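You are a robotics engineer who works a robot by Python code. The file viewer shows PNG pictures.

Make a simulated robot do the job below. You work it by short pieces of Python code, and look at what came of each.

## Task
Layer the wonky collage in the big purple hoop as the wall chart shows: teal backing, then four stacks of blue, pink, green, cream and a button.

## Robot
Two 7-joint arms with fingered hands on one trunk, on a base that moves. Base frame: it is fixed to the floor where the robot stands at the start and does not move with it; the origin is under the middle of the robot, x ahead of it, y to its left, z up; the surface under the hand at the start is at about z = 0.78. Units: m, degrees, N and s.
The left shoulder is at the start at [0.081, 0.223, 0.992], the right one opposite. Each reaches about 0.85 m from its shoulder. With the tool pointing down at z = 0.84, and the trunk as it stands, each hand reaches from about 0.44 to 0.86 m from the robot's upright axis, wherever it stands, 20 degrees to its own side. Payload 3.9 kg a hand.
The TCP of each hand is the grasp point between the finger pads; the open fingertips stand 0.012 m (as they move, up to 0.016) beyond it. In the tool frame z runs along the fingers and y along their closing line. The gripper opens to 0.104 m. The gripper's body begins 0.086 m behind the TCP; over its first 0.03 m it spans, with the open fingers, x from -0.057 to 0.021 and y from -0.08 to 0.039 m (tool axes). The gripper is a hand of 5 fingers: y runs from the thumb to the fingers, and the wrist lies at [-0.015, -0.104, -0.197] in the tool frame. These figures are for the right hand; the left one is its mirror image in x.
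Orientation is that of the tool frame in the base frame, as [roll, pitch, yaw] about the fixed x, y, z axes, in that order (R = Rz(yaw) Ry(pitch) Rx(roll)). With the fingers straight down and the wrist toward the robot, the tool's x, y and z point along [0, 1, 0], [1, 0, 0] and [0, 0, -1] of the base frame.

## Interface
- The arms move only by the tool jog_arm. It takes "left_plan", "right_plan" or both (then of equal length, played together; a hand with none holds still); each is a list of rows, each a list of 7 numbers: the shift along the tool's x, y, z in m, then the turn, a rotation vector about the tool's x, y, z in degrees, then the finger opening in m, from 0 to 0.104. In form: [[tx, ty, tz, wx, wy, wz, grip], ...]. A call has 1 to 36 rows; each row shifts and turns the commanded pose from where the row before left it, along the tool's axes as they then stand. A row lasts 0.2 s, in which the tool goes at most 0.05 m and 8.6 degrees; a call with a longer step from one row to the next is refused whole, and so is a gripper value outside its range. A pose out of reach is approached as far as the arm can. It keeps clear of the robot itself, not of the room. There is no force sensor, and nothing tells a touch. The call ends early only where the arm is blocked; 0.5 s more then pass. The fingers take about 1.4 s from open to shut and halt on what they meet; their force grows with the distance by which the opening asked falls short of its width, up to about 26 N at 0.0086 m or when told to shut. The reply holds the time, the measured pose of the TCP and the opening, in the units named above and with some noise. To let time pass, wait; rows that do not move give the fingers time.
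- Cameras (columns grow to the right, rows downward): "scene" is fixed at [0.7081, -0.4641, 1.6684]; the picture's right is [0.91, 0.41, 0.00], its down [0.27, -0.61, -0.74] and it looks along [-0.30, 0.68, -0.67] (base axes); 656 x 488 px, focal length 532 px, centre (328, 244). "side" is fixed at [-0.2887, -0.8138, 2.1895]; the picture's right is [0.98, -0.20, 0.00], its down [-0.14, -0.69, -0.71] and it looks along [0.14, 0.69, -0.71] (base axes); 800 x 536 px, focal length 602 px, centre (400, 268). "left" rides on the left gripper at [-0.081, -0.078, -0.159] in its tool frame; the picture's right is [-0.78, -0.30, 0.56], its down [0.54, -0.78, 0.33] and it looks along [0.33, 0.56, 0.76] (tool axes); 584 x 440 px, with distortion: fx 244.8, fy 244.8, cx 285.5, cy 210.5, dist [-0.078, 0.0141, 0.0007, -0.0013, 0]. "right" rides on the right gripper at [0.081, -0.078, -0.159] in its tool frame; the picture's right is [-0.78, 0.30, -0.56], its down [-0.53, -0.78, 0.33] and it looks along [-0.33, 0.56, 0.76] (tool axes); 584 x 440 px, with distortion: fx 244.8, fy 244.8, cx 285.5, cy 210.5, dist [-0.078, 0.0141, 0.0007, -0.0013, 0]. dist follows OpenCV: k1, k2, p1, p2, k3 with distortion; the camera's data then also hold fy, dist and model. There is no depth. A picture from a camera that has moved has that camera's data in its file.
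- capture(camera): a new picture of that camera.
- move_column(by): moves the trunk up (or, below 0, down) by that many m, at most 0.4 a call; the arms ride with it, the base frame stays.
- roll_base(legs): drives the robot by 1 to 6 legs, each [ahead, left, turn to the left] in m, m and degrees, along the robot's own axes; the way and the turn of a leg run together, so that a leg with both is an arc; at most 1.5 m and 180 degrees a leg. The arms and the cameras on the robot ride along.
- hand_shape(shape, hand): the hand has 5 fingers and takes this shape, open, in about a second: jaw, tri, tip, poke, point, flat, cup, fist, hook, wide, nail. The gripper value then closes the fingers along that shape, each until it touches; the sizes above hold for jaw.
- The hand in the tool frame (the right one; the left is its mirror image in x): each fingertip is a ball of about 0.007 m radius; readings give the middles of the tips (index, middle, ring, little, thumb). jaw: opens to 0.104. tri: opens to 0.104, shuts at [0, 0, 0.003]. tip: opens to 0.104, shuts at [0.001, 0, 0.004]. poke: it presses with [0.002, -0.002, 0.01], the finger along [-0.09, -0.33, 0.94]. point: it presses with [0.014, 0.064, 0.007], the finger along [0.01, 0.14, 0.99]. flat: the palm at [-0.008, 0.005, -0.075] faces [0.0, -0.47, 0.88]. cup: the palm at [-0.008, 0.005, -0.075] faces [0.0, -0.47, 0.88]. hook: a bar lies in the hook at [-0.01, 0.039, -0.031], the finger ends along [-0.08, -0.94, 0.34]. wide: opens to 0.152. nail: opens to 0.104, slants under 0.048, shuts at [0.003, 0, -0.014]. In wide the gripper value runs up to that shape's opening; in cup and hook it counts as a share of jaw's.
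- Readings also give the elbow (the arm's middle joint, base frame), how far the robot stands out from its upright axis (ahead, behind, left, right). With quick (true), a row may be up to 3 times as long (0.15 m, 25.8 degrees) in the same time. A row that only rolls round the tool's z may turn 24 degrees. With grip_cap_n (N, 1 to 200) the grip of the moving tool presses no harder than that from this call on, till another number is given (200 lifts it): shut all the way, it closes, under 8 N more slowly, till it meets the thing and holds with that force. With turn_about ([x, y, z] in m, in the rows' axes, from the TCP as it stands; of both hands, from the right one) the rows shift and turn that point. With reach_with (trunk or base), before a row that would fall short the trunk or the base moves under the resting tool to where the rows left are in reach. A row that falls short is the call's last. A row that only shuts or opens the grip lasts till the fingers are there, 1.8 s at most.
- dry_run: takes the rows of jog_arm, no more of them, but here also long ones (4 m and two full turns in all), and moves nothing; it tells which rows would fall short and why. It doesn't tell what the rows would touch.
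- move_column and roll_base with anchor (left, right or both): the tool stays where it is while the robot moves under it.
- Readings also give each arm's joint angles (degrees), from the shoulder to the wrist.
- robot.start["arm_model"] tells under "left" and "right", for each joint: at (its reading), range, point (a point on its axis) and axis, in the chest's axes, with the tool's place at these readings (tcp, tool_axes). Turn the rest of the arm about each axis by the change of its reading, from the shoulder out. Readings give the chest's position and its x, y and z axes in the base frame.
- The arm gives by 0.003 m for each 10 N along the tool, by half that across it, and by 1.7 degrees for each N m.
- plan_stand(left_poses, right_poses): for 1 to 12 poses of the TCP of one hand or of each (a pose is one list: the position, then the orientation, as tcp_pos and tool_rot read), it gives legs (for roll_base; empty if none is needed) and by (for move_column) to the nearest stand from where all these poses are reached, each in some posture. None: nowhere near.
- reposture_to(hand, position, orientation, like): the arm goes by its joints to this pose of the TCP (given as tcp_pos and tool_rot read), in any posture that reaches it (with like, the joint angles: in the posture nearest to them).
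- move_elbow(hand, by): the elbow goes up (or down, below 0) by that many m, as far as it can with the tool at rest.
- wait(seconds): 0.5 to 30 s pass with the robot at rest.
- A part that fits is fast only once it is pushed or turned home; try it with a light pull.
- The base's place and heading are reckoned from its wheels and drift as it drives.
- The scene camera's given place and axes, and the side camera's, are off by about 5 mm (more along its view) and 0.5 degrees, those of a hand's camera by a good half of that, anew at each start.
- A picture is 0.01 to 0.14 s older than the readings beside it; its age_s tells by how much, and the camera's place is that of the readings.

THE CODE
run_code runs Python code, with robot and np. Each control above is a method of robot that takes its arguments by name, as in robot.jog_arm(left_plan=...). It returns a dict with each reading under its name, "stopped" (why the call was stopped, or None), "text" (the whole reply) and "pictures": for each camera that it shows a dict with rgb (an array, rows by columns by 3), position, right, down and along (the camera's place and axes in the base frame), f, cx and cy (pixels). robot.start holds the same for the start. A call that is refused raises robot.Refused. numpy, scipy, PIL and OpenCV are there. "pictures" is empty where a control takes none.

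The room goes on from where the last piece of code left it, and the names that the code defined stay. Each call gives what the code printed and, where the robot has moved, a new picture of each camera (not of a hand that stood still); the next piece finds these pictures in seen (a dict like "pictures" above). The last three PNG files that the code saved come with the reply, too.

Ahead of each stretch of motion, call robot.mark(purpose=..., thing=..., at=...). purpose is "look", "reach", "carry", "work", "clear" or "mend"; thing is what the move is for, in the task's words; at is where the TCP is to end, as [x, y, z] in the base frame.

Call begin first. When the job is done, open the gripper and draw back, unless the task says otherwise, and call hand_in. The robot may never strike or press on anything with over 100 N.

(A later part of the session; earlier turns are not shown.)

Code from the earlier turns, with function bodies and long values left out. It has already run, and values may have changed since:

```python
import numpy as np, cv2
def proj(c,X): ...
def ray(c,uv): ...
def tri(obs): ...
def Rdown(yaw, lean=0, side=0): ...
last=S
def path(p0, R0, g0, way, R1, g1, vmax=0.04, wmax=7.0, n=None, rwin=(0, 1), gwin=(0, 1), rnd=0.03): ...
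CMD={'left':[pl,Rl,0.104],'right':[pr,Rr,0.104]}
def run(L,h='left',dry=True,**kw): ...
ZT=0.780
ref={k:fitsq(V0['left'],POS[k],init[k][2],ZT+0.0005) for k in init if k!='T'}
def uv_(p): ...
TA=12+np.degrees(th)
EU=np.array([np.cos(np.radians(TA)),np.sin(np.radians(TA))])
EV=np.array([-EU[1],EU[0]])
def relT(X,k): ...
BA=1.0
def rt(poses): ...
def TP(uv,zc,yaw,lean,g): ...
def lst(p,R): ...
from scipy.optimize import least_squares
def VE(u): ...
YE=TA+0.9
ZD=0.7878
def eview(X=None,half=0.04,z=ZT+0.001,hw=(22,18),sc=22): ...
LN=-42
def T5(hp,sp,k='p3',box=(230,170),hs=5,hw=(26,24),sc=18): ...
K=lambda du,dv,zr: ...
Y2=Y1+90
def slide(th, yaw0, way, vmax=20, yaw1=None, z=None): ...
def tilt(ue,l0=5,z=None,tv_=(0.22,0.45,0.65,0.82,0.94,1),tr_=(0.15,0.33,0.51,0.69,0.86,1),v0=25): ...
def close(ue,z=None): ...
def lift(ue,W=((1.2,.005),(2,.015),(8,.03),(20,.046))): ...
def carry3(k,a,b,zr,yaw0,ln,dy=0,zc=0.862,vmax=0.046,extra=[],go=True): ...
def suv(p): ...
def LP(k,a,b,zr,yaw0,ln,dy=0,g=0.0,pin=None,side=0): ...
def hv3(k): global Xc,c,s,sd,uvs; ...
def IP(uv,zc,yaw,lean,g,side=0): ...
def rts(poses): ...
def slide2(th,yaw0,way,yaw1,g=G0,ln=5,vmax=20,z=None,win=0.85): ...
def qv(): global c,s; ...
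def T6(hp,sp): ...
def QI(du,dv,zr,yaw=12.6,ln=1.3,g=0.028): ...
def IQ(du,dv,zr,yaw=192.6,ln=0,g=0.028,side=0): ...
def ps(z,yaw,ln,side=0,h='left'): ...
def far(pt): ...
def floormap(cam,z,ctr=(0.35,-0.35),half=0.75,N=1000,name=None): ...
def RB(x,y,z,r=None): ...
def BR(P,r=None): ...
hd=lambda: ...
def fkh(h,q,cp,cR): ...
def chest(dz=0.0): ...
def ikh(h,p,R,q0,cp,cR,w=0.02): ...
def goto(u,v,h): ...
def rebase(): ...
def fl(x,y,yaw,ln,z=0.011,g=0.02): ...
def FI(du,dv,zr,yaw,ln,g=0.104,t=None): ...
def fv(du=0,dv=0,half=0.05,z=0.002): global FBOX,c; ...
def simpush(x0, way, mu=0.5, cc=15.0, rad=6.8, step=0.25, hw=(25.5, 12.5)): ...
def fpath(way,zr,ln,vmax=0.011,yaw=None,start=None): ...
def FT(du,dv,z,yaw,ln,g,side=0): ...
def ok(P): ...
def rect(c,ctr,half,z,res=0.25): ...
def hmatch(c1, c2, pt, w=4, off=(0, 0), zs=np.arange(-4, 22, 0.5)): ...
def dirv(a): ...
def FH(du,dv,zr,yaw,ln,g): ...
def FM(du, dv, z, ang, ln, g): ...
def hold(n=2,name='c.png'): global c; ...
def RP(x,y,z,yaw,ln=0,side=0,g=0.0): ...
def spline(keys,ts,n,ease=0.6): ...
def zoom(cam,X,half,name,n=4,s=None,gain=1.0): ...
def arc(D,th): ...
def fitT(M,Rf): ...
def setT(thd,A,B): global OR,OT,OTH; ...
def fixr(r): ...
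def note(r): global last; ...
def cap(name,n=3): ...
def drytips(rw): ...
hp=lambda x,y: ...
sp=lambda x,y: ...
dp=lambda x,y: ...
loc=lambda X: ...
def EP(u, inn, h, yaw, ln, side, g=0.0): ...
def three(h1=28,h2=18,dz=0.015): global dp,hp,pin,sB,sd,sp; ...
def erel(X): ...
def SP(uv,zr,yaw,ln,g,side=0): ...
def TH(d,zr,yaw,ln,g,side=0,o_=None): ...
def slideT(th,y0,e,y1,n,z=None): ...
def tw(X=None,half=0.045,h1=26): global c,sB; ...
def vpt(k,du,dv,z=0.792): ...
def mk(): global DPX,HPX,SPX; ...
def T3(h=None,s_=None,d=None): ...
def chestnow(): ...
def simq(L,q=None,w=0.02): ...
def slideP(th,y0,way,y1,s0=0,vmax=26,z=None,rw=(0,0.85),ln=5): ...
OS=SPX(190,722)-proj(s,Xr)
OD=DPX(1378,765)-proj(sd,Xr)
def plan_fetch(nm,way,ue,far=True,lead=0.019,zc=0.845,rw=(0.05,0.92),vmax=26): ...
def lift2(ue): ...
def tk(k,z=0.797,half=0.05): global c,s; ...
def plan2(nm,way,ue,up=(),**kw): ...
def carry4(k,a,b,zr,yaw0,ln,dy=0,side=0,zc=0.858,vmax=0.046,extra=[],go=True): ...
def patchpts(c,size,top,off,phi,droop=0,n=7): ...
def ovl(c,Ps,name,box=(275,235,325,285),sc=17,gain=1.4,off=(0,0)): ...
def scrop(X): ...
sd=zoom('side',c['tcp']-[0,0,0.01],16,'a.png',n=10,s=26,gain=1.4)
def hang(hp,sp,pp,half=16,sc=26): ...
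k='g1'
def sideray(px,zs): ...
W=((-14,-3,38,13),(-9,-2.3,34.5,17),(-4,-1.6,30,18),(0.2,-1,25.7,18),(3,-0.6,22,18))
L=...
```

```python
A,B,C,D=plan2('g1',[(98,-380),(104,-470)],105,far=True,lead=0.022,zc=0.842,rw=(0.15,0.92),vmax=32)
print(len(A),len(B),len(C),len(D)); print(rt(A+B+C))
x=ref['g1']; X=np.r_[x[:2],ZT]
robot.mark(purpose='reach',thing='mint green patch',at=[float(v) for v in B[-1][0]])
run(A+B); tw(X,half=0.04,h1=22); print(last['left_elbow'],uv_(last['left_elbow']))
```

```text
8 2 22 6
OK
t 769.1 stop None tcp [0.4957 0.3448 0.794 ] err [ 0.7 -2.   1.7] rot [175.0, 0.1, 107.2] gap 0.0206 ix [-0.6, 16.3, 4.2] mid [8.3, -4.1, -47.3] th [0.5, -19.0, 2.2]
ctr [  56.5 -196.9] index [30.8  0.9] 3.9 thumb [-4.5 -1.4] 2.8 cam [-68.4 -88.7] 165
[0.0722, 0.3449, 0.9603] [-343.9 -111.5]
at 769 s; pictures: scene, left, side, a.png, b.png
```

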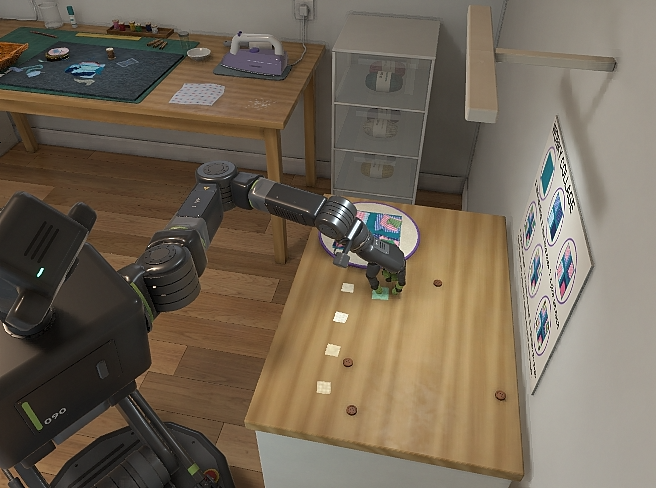

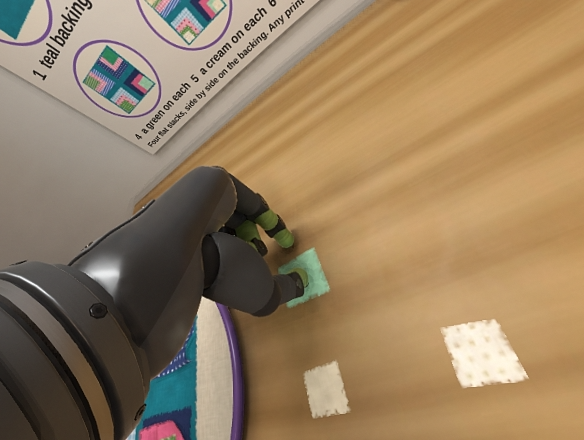

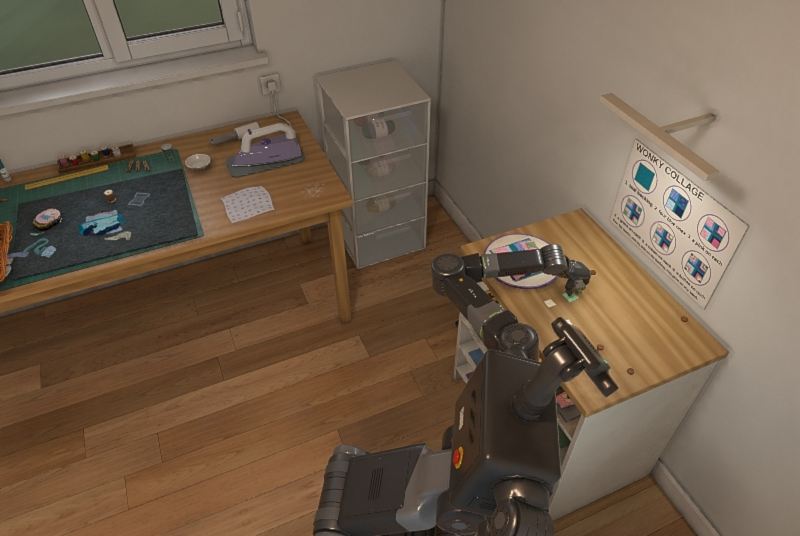

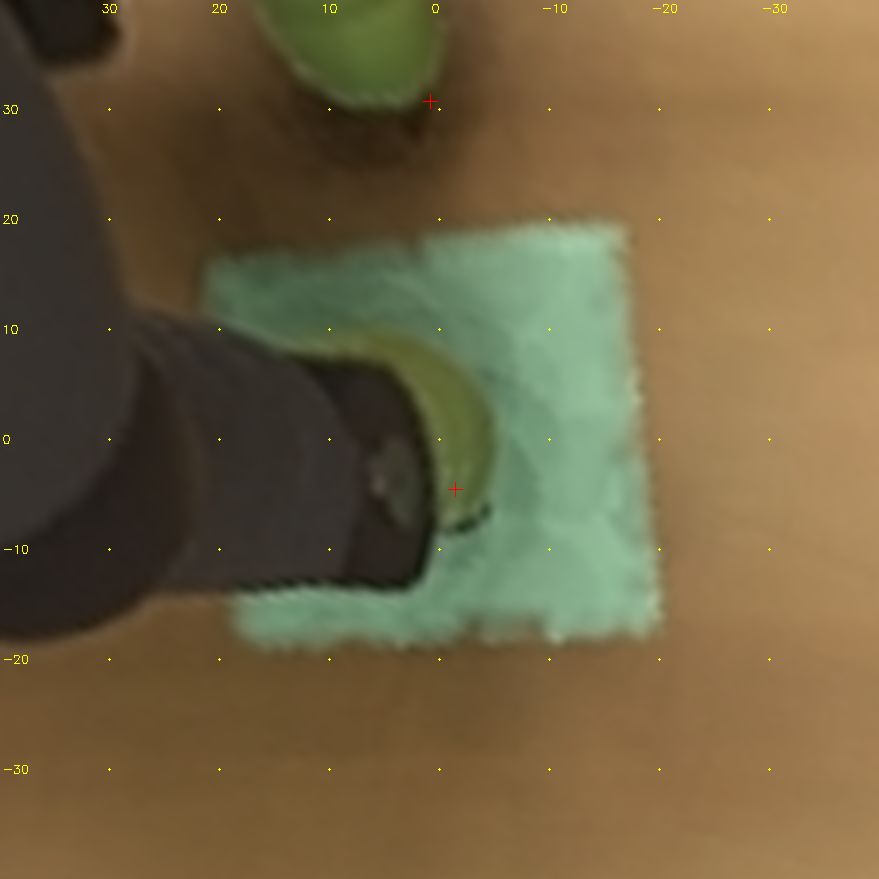

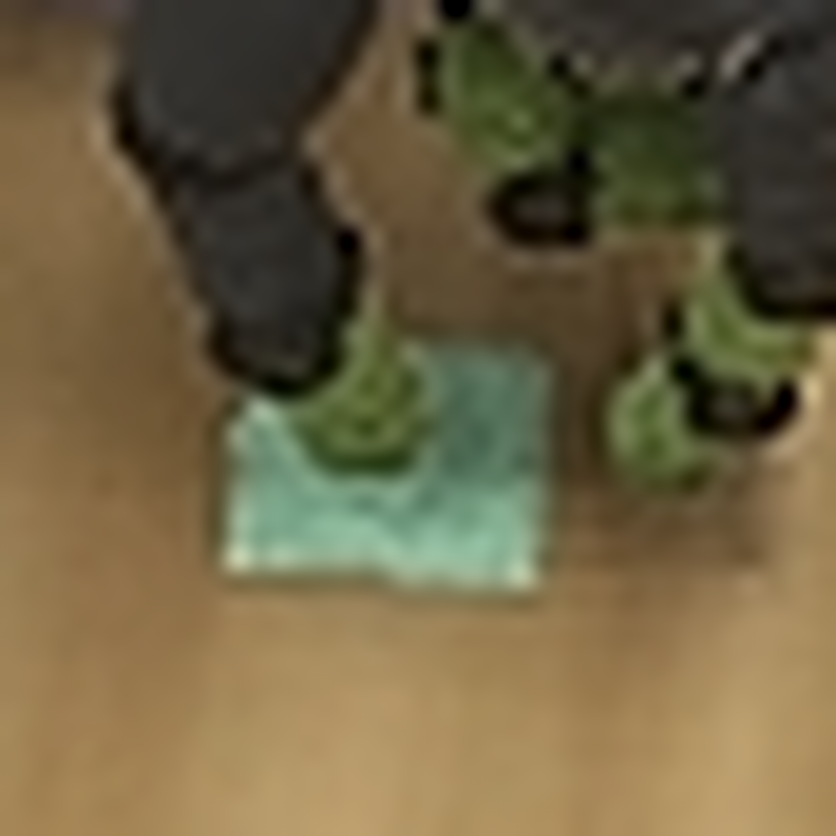

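```python
robot.mark(purpose='reach',thing='mint green patch, slid to the table edge to pinch it',at=[float(v) for v in D[-1][0]])
run(C+D); c,s=eview(); print(last['left_joint angles'])
```

```text
t 775.3 stop None tcp [ 0.6075 -0.0221  0.7774] err [ 1.  -3.1 -0.8] rot [-137.8, 0.1, 12.6] gap 0.0198 ix [-0.6, 16.3, 4.2] mid [8.3, -4.1, -47.3] th [0.5, -19.0, 2.2]
thumb [ 106.2 -563.4] in from edge -0.2 z 9.3 | index [ 105.5 -588.2] -15.9
[120.3, 46.6, -112.8, 89.9, 99.3, -84.0, -18.4]
at 775 s; pictures: scene, left, side, a.png, b.png
```

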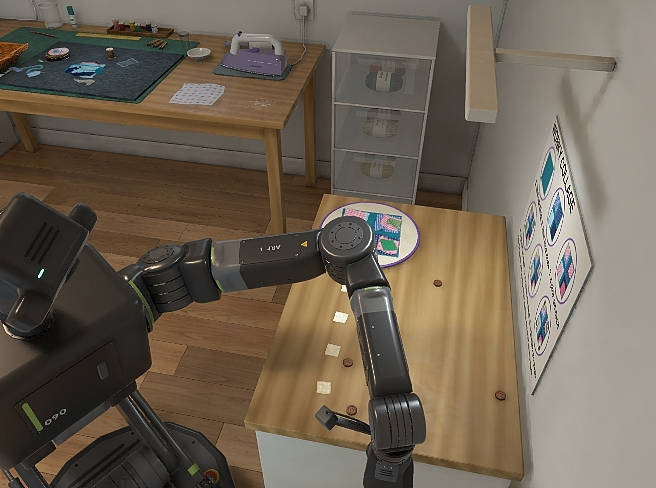

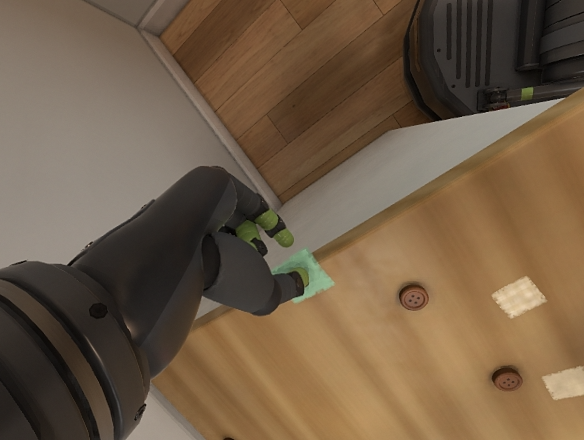

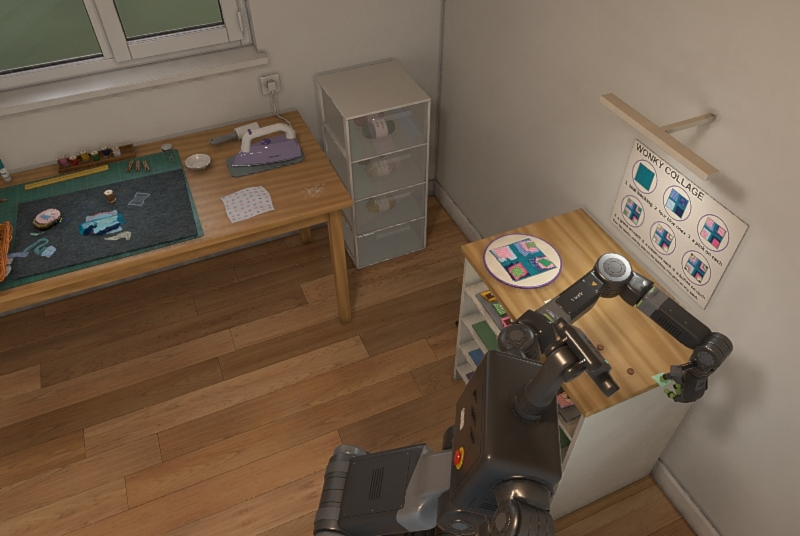

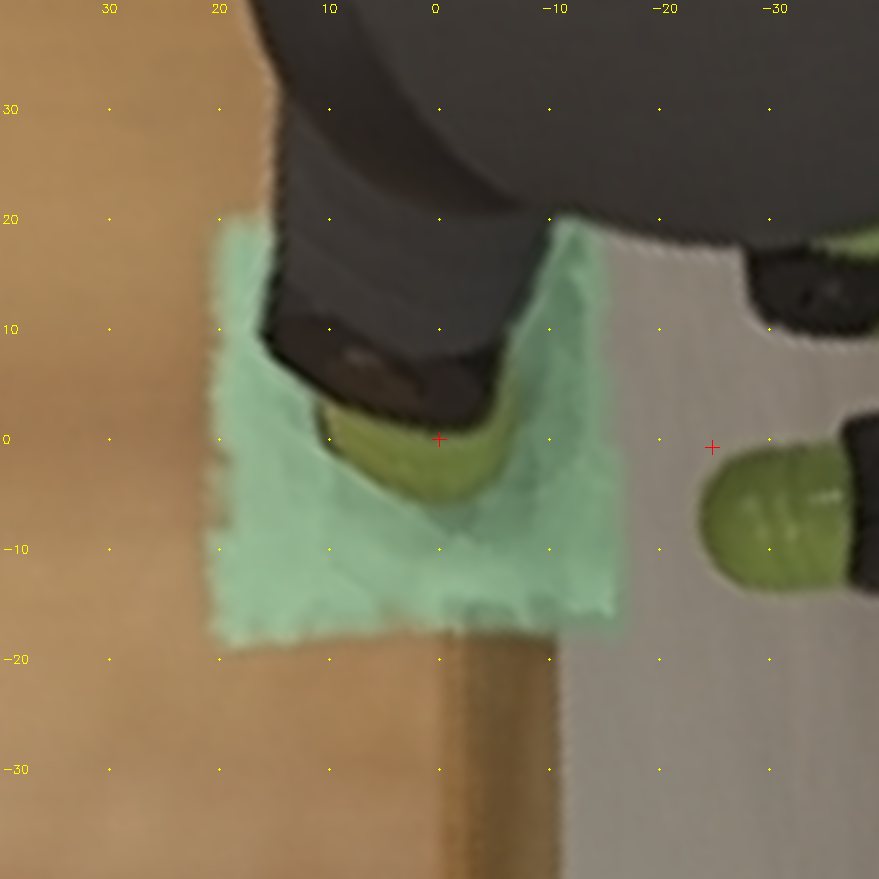

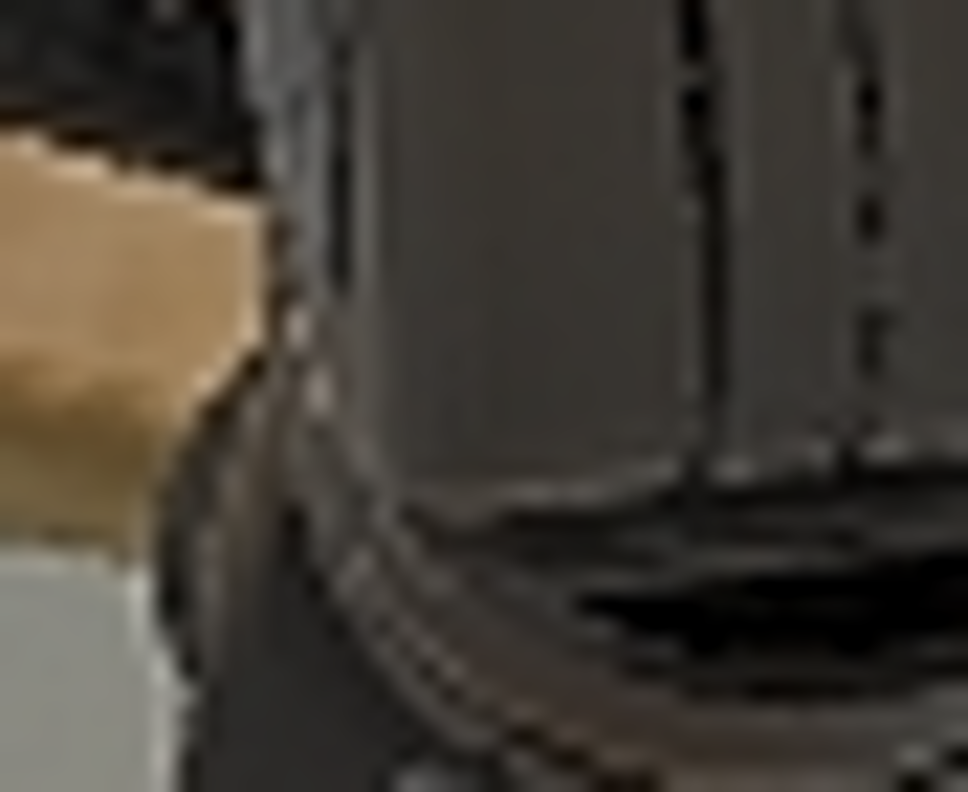

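```python
run([TP((105,VE(105)+a),ZD,YE,LN,g) for a,g in ((2.2,0.014),(2.2,0.007),(2.2,0.0),(2.2,0.0))]+lift(105,W=((2.2,.005),(3.5,.015),(10,.028),(22,.040))),grip_cap_n=8); hold(3); tips=np.array(last['left_fingertips'])
sd=zoom('side',c['tcp']-[0,0,0.01],16,'a.png',n=10,s=26,gain=1.4)
```

```text
t 778.2 stop None tcp [0.6007 0.0064 0.8225] err [-0.1 -1.5 -2.3] rot [-138.0, 0.0, 12.7] gap 0.0 ix [-6.5, 2.2, 5.0] mid [8.0, -4.4, -56.6] th [0.0, -7.7, 4.4]
at 778 s; pictures: scene, left, side, c.png, a.png
```

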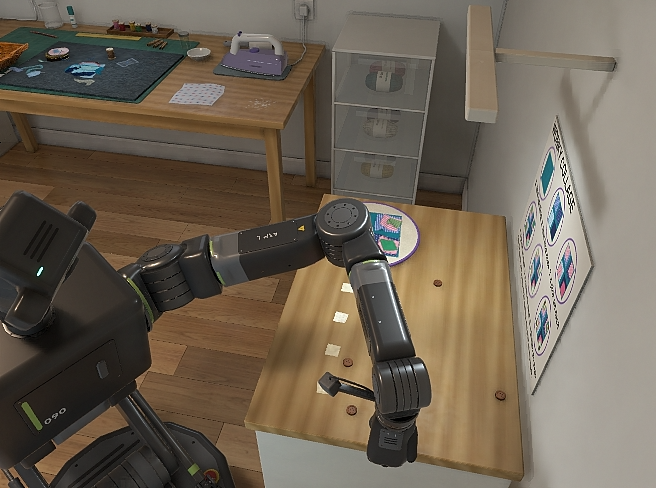

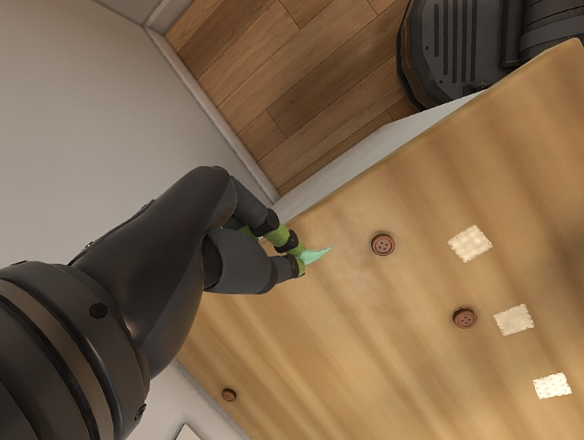

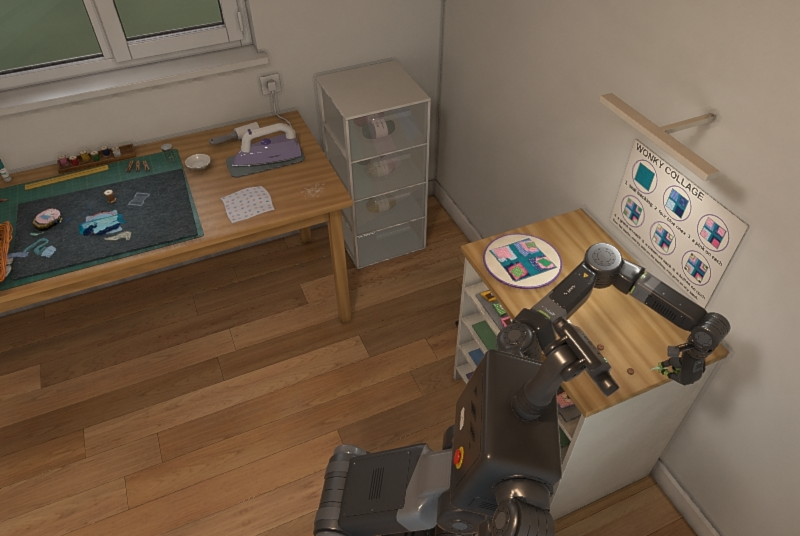

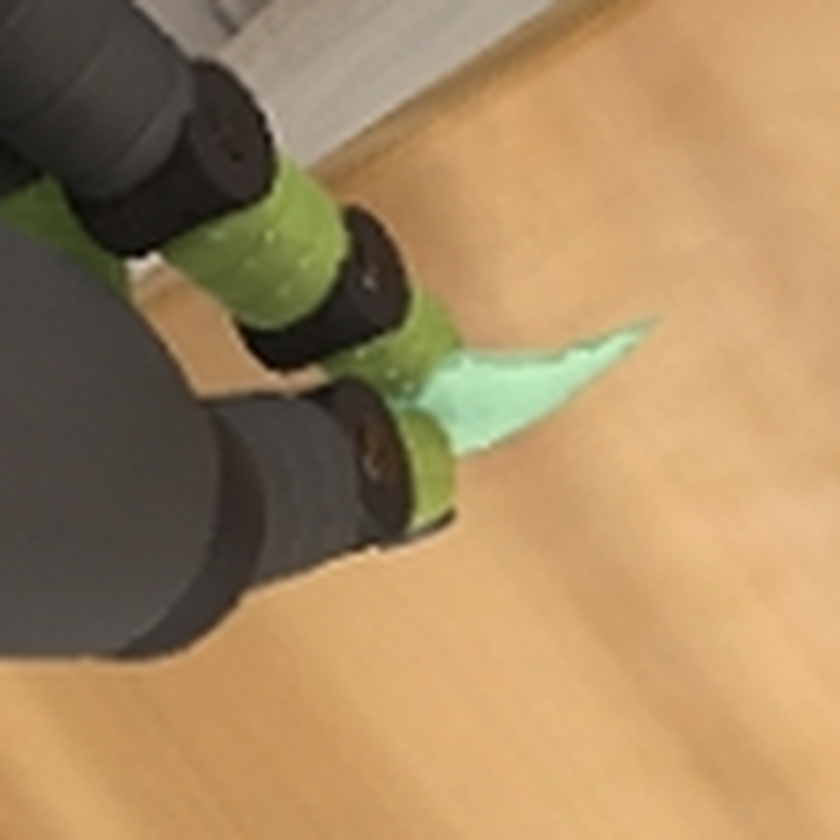

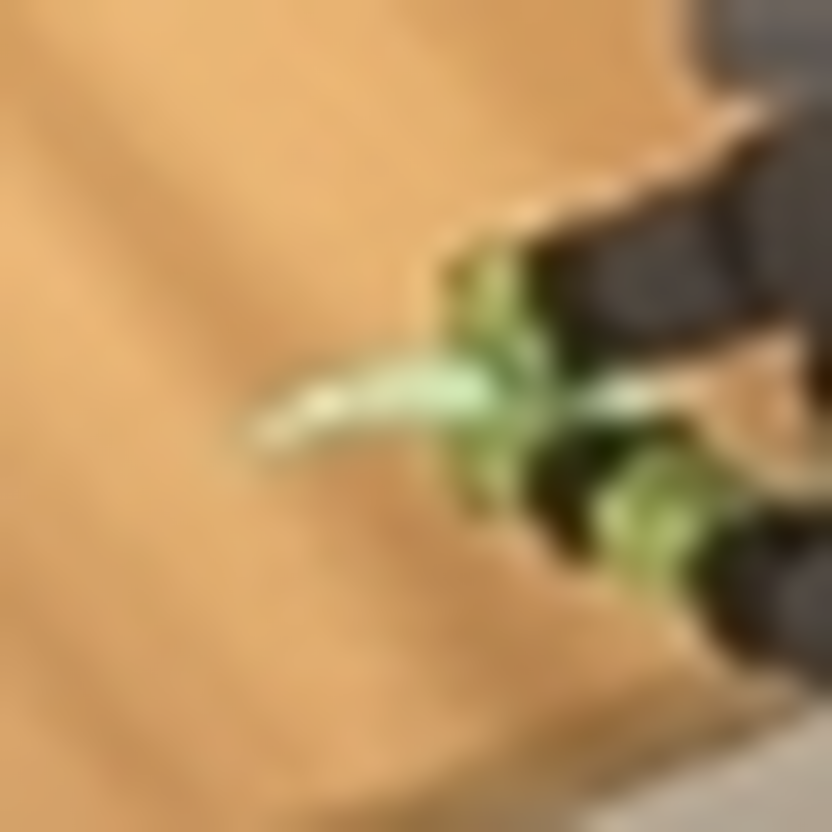

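```python
hang((660,317),(240,445),(510,385))
r=robot.capture(camera='left'); print(np.array(r['left_fingertips'])[[0,4]]*1000 if 'left_fingertips' in r else r.keys())
PIN=(tips[0]+tips[4])/2; k='g2'
ex=[LP(k,3,0,21,Y2,-38,12),LP(k,20,-8,45,Y2,-33,10,0.02)]
L=carry4(k,-12,-1,38,Y2,-36,12,0,zc=0.85,extra=ex,go=False); print(simq(L+ex)[-3:])
```

```text
off [3.9 1.1] tool [-30.6  -3.6   4.6] uvz [-30.7   5.2  -1. ] len 31.2 [array([0.1, 0.1]), array([0.1, 0.1])]
dict_keys(['stopped', 'text', 'taken', 'pictures'])
25 OK
[(array([ 119.,  113.,  -75.,   48.,   66., -106.,  -25.]), np.float64(0.0), (92, 54), np.float64(0.971)), (array([ 120.,  109.,  -79.,   41.,   67., -104.,  -27.]), np.float64(0.0), (91, 55), np.float64(0.975)), (array([ 120.,  109.,  -74.,   47.,   66., -104.,  -26.]), np.float64(0.0), (92, 54), np.float64(0.975))]
at 778 s; pictures: scene, side
```

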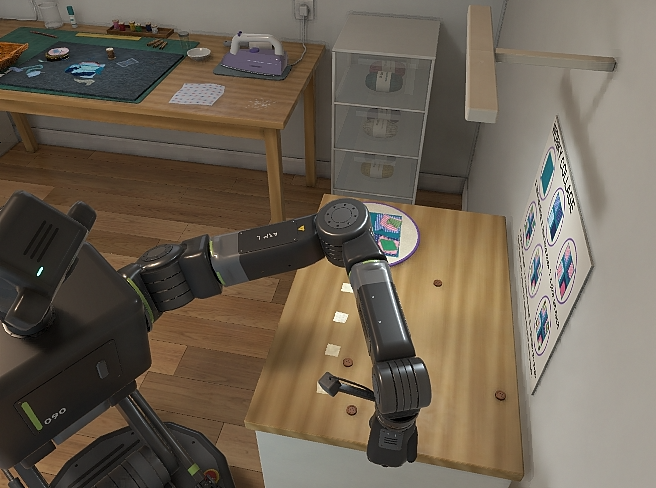

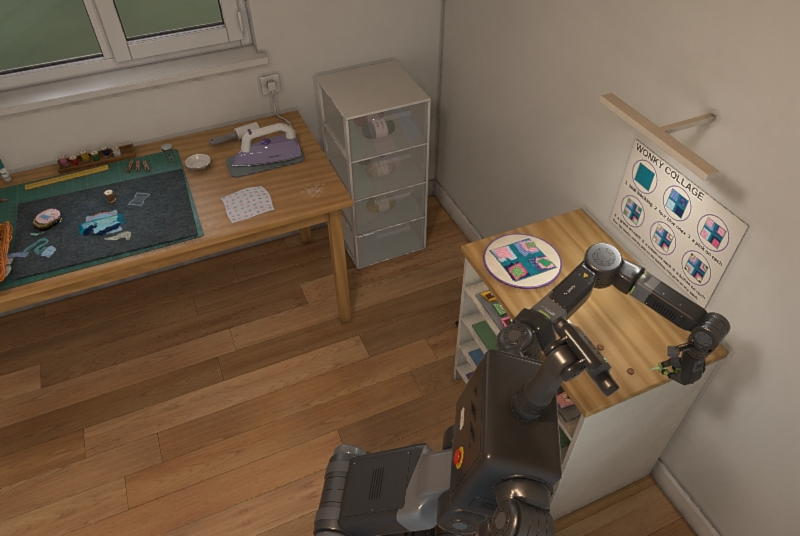

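```python
robot.mark(purpose='carry',thing='green patch onto stack 2',at=[float(v) for v in LP(k,0,0,21,Y2,-38,12)[0]])
print([uv_(a[0]).tolist() for a in L[-7:]])
run(L[:-5])
def hv4(half=16,sc=26):
    global c,s,sd,Pp
    hold(3); Pp=c['tcp']+c['R']@((c['tips'][0]+c['tips'][4])/2)
    s=zoom('scene',Pp-[0,0,0.008],half,'a.png',n=8,s=sc,gain=1.2); sd=zoom('side',Pp-[0,0,0.008],half,'b.png',n=8,s=sc,gain=1.4)
def T4(hp=None,sp=None,dp=None,half=16,sc=26):
    ob=[]; f=lambda cam,p:proj(cam,Pp-[0,0,0.008]).astype(int)-half+(np.array(p)+0.5)/sc-0.5
    if hp: ob.append((c,np.array([240,200])+(np.array(hp)+0.5)/7-0.5))
    if sp: ob.append((s,f(s,sp)-OS))
    if dp: ob.append((sd,f(sd,dp)-OD))
    X,e=tri(ob); d=(X-Pp)*1000
    print('tool',(c['R'].T@d).round(1),'uvz',np.round([d[:2]@EU,d[:2]@EV,d[2]],1),'len',np.linalg.norm(d).round(1),[v.tolist() for v in e])
hv4()
```

```text
[[-31.0, -48.8], [-37.9, -23.7], [-44.1, -1.0], [-49.5, 19.1], [-54.0, 35.7], [-57.4, 48.2], [-59.9, 57.1]]
t 783.5 stop None tcp [0.3554 0.4911 0.8485] err [ 1.3 -2.  -1.5] rot [-143.9, 0.0, 115.0] gap 0.0 ix [-2.7, 3.3, 2.8] mid [8.0, -2.7, -58.7] th [6.2, -6.8, 3.6]
at 783 s; pictures: scene, left, side, c.png, a.png, b.png
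```

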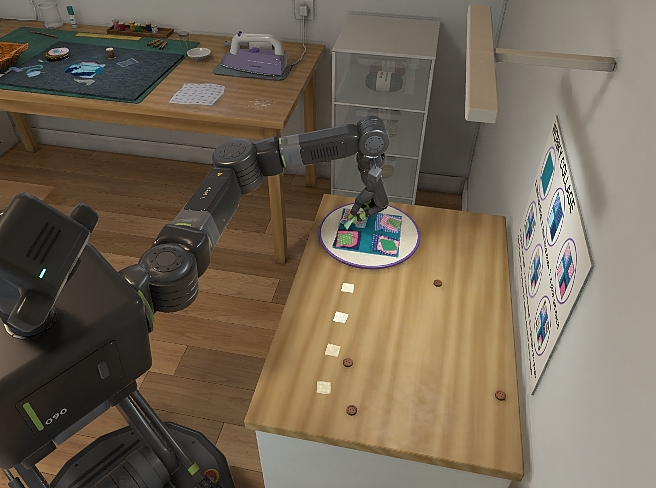

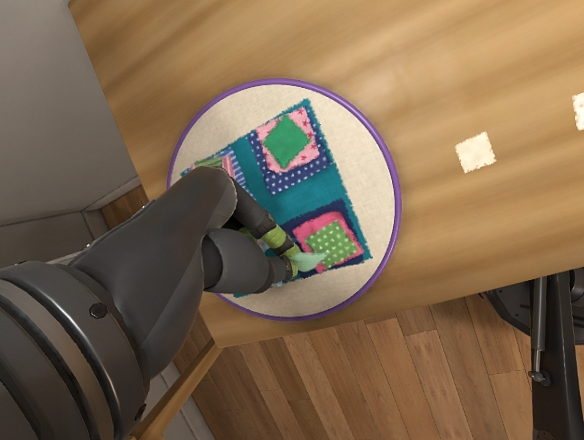

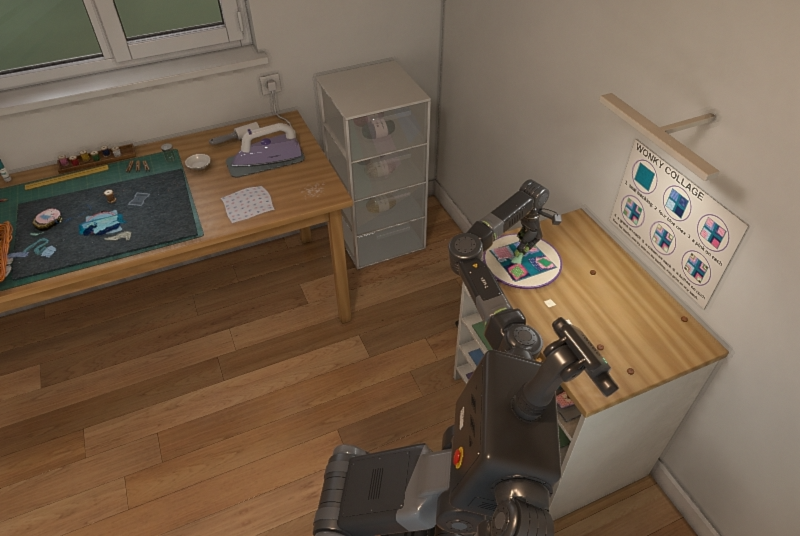

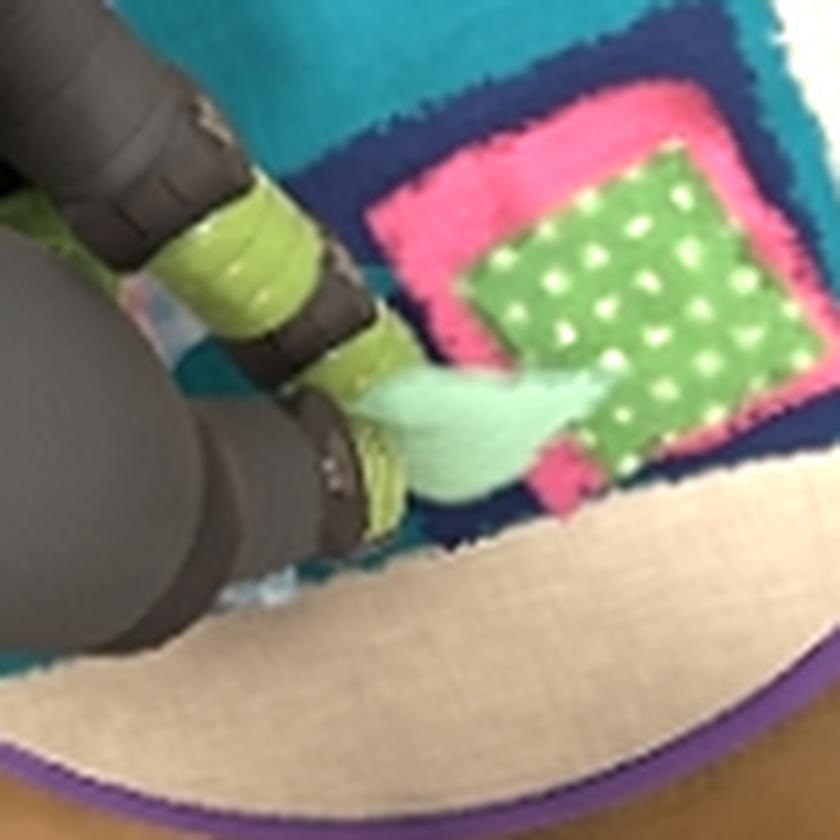

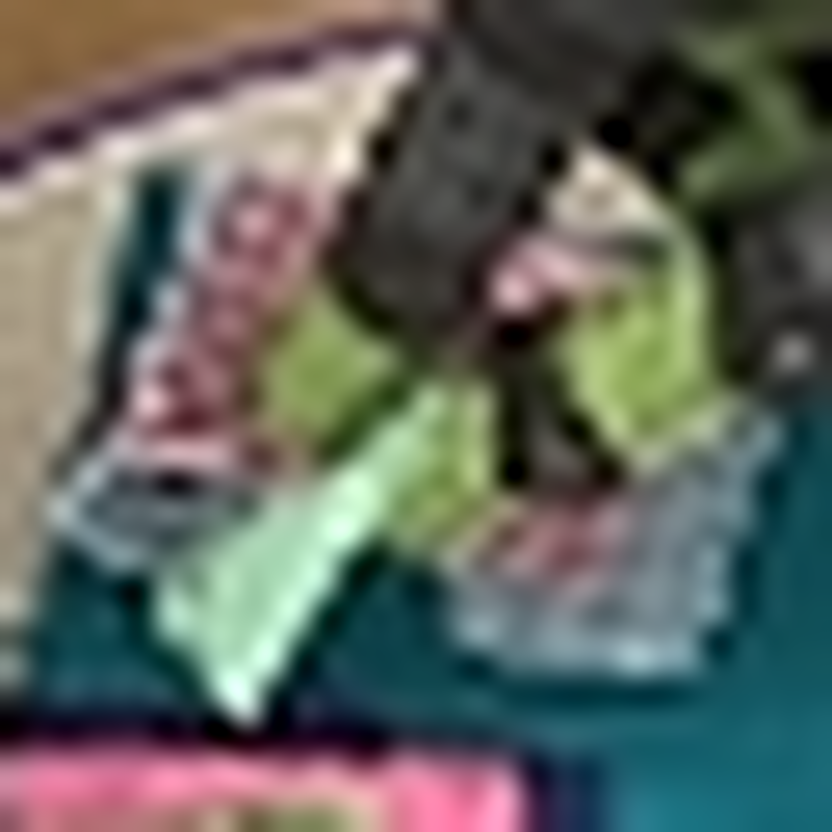

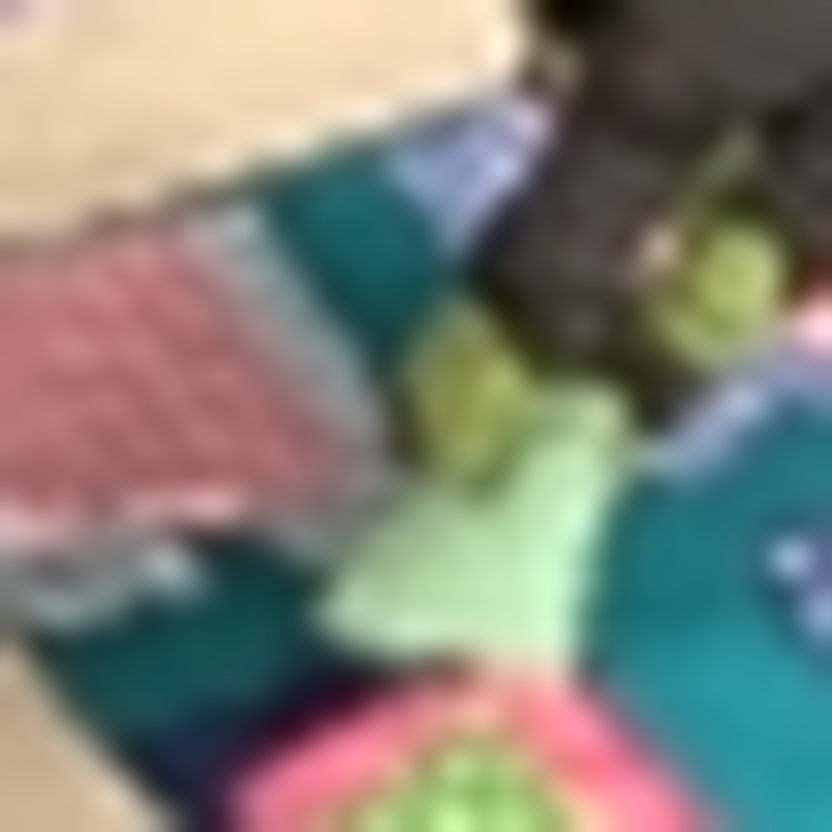

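```python
T4((617,376),(243,728),(570,680)); T4((445,503),(150,610),(315,610)); T4((405,368),(440,380),(615,390))
print(c['R'].T@np.r_[EU,0], c['R'].T@np.r_[EV,0], c['R'].T@[0,0,1])
```

```text
tool [-25.2  -0.7  21.2] uvz [ -6.9 -27.5 -16.8] len 33.0 [[1.1, -2.1], [0.2, -0.9], [-0.4, 0.4]]
tool [ 9.2  1.4 35.9] uvz [-21.5   4.4 -29.8] len 37.0 [[0.2, -1.1], [0.2, -1.2], [-0.1, 0.8]]
tool [-12.3  -3.5 -12.7] uvz [  7.4 -10.9  12.3] len 18.1 [[-1.5, 1.4], [0.0, -0.2], [0.4, 0.5]]
[-0.22848561  0.78653586 -0.5737209 ] [ 0.97354729  0.18463055 -0.13460029] [ 0.00005845 -0.58929866 -0.80791527]
at 783 s; pictures: none, as the robot has not moved
```

```python
tips=c['tips']; PIN=(tips[0]+tips[4])/2
def level(At,Bt,psi,ln,frac=1.0):
    At,Bt=np.array(At,float),np.array(Bt,float)
    def f(x):
        R=Rdown(Y2+x[0],ln,x[1]); e=R@(Bt-At); e/=np.linalg.norm(e); a=np.radians(TA+BA+psi)
        return [e[2],e[0]*np.cos(a)+e[1]*np.sin(a)]
    x=least_squares(f,[0,0]).x; R=Rdown(Y2+x[0],ln,x[1])
    for P in (At,Bt): d=R@P; print(np.round([d[:2]@EU,d[:2]@EV,d[2]],1))
    return x
x=level((-25.2,-0.7,21.2),(9.2,1.4,35.9),-7,-38); print(x)
dy,sd_=x[0]-2,x[1]-3
p,R,g=CMD['left']; e,R1,_=LP(k,-11,0.5,36,Y2,-38,dy,side=sd_)
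L=path(p,R,g,[np.r_[e[:2]*0.8+p[:2]*0.2,0.840],e],R1,g,rwin=(0,0.95),vmax=0.03,wmax=7.8)
L2=[LP(k,a,b,z,Y2,-38,dy,side=sd_) for a,b,z in ((-7,0.2,31),(-2.5,-0.2,26.3),(1.5,-0.6,21.8))]
print(len(L),rt(L+L2),simq(L+L2)[-1])
```

```text
[-19.5 -12.9 -23.2]
[-15.6  24.4 -23.2]
[-2.9213768  25.65194518]
7 OK (array([ 94., 123., -82.,  78.,  79., -84., -32.]), np.float64(0.0), (96, 46), np.float64(1.021))
at 783 s; pictures: scene, side
```

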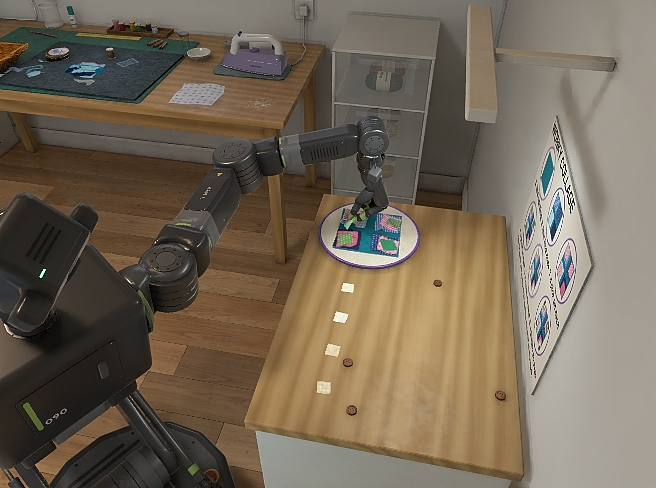

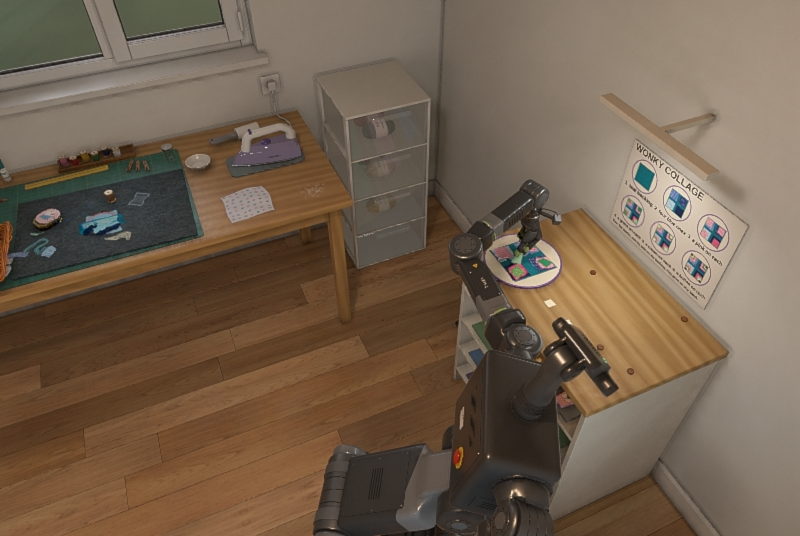

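```python
e,R1,_=LP(k,-10,-0.7,35,Y2,-38,dy,side=sd_)
L=path(p,R,g,[np.r_[e[:2]*0.8+p[:2]*0.2,0.840],e],R1,g,rwin=(0,0.95),vmax=0.03,wmax=7.8)
L2=[LP(k,a,b,z,Y2,-38,dy,side=sd_) for a,b,z in ((-6,-1.2,30.3),(-2,-1.6,26),(1.5,-2,21.8))]
run(L+L2); hv3(k)
```

```text
t 785.8 stop None tcp [0.3298 0.5607 0.8128] err [ 0.4 -1.5 -0.7] rot [-139.7, -17.6, 83.4] gap 0.0 ix [-2.7, 3.3, 2.8] mid [8.0, -2.7, -58.7] th [6.2, -6.8, 3.6]
tcp rel [ 4.4 -7.2 22. ] [93.6, 123.9, -81.9, 79.3, 79.3, -83.6, -30.7]
pinch [ 1.9 -4.2 21.3]
at 787 s; pictures: scene, left, side, a.png, c.png, b.png
```

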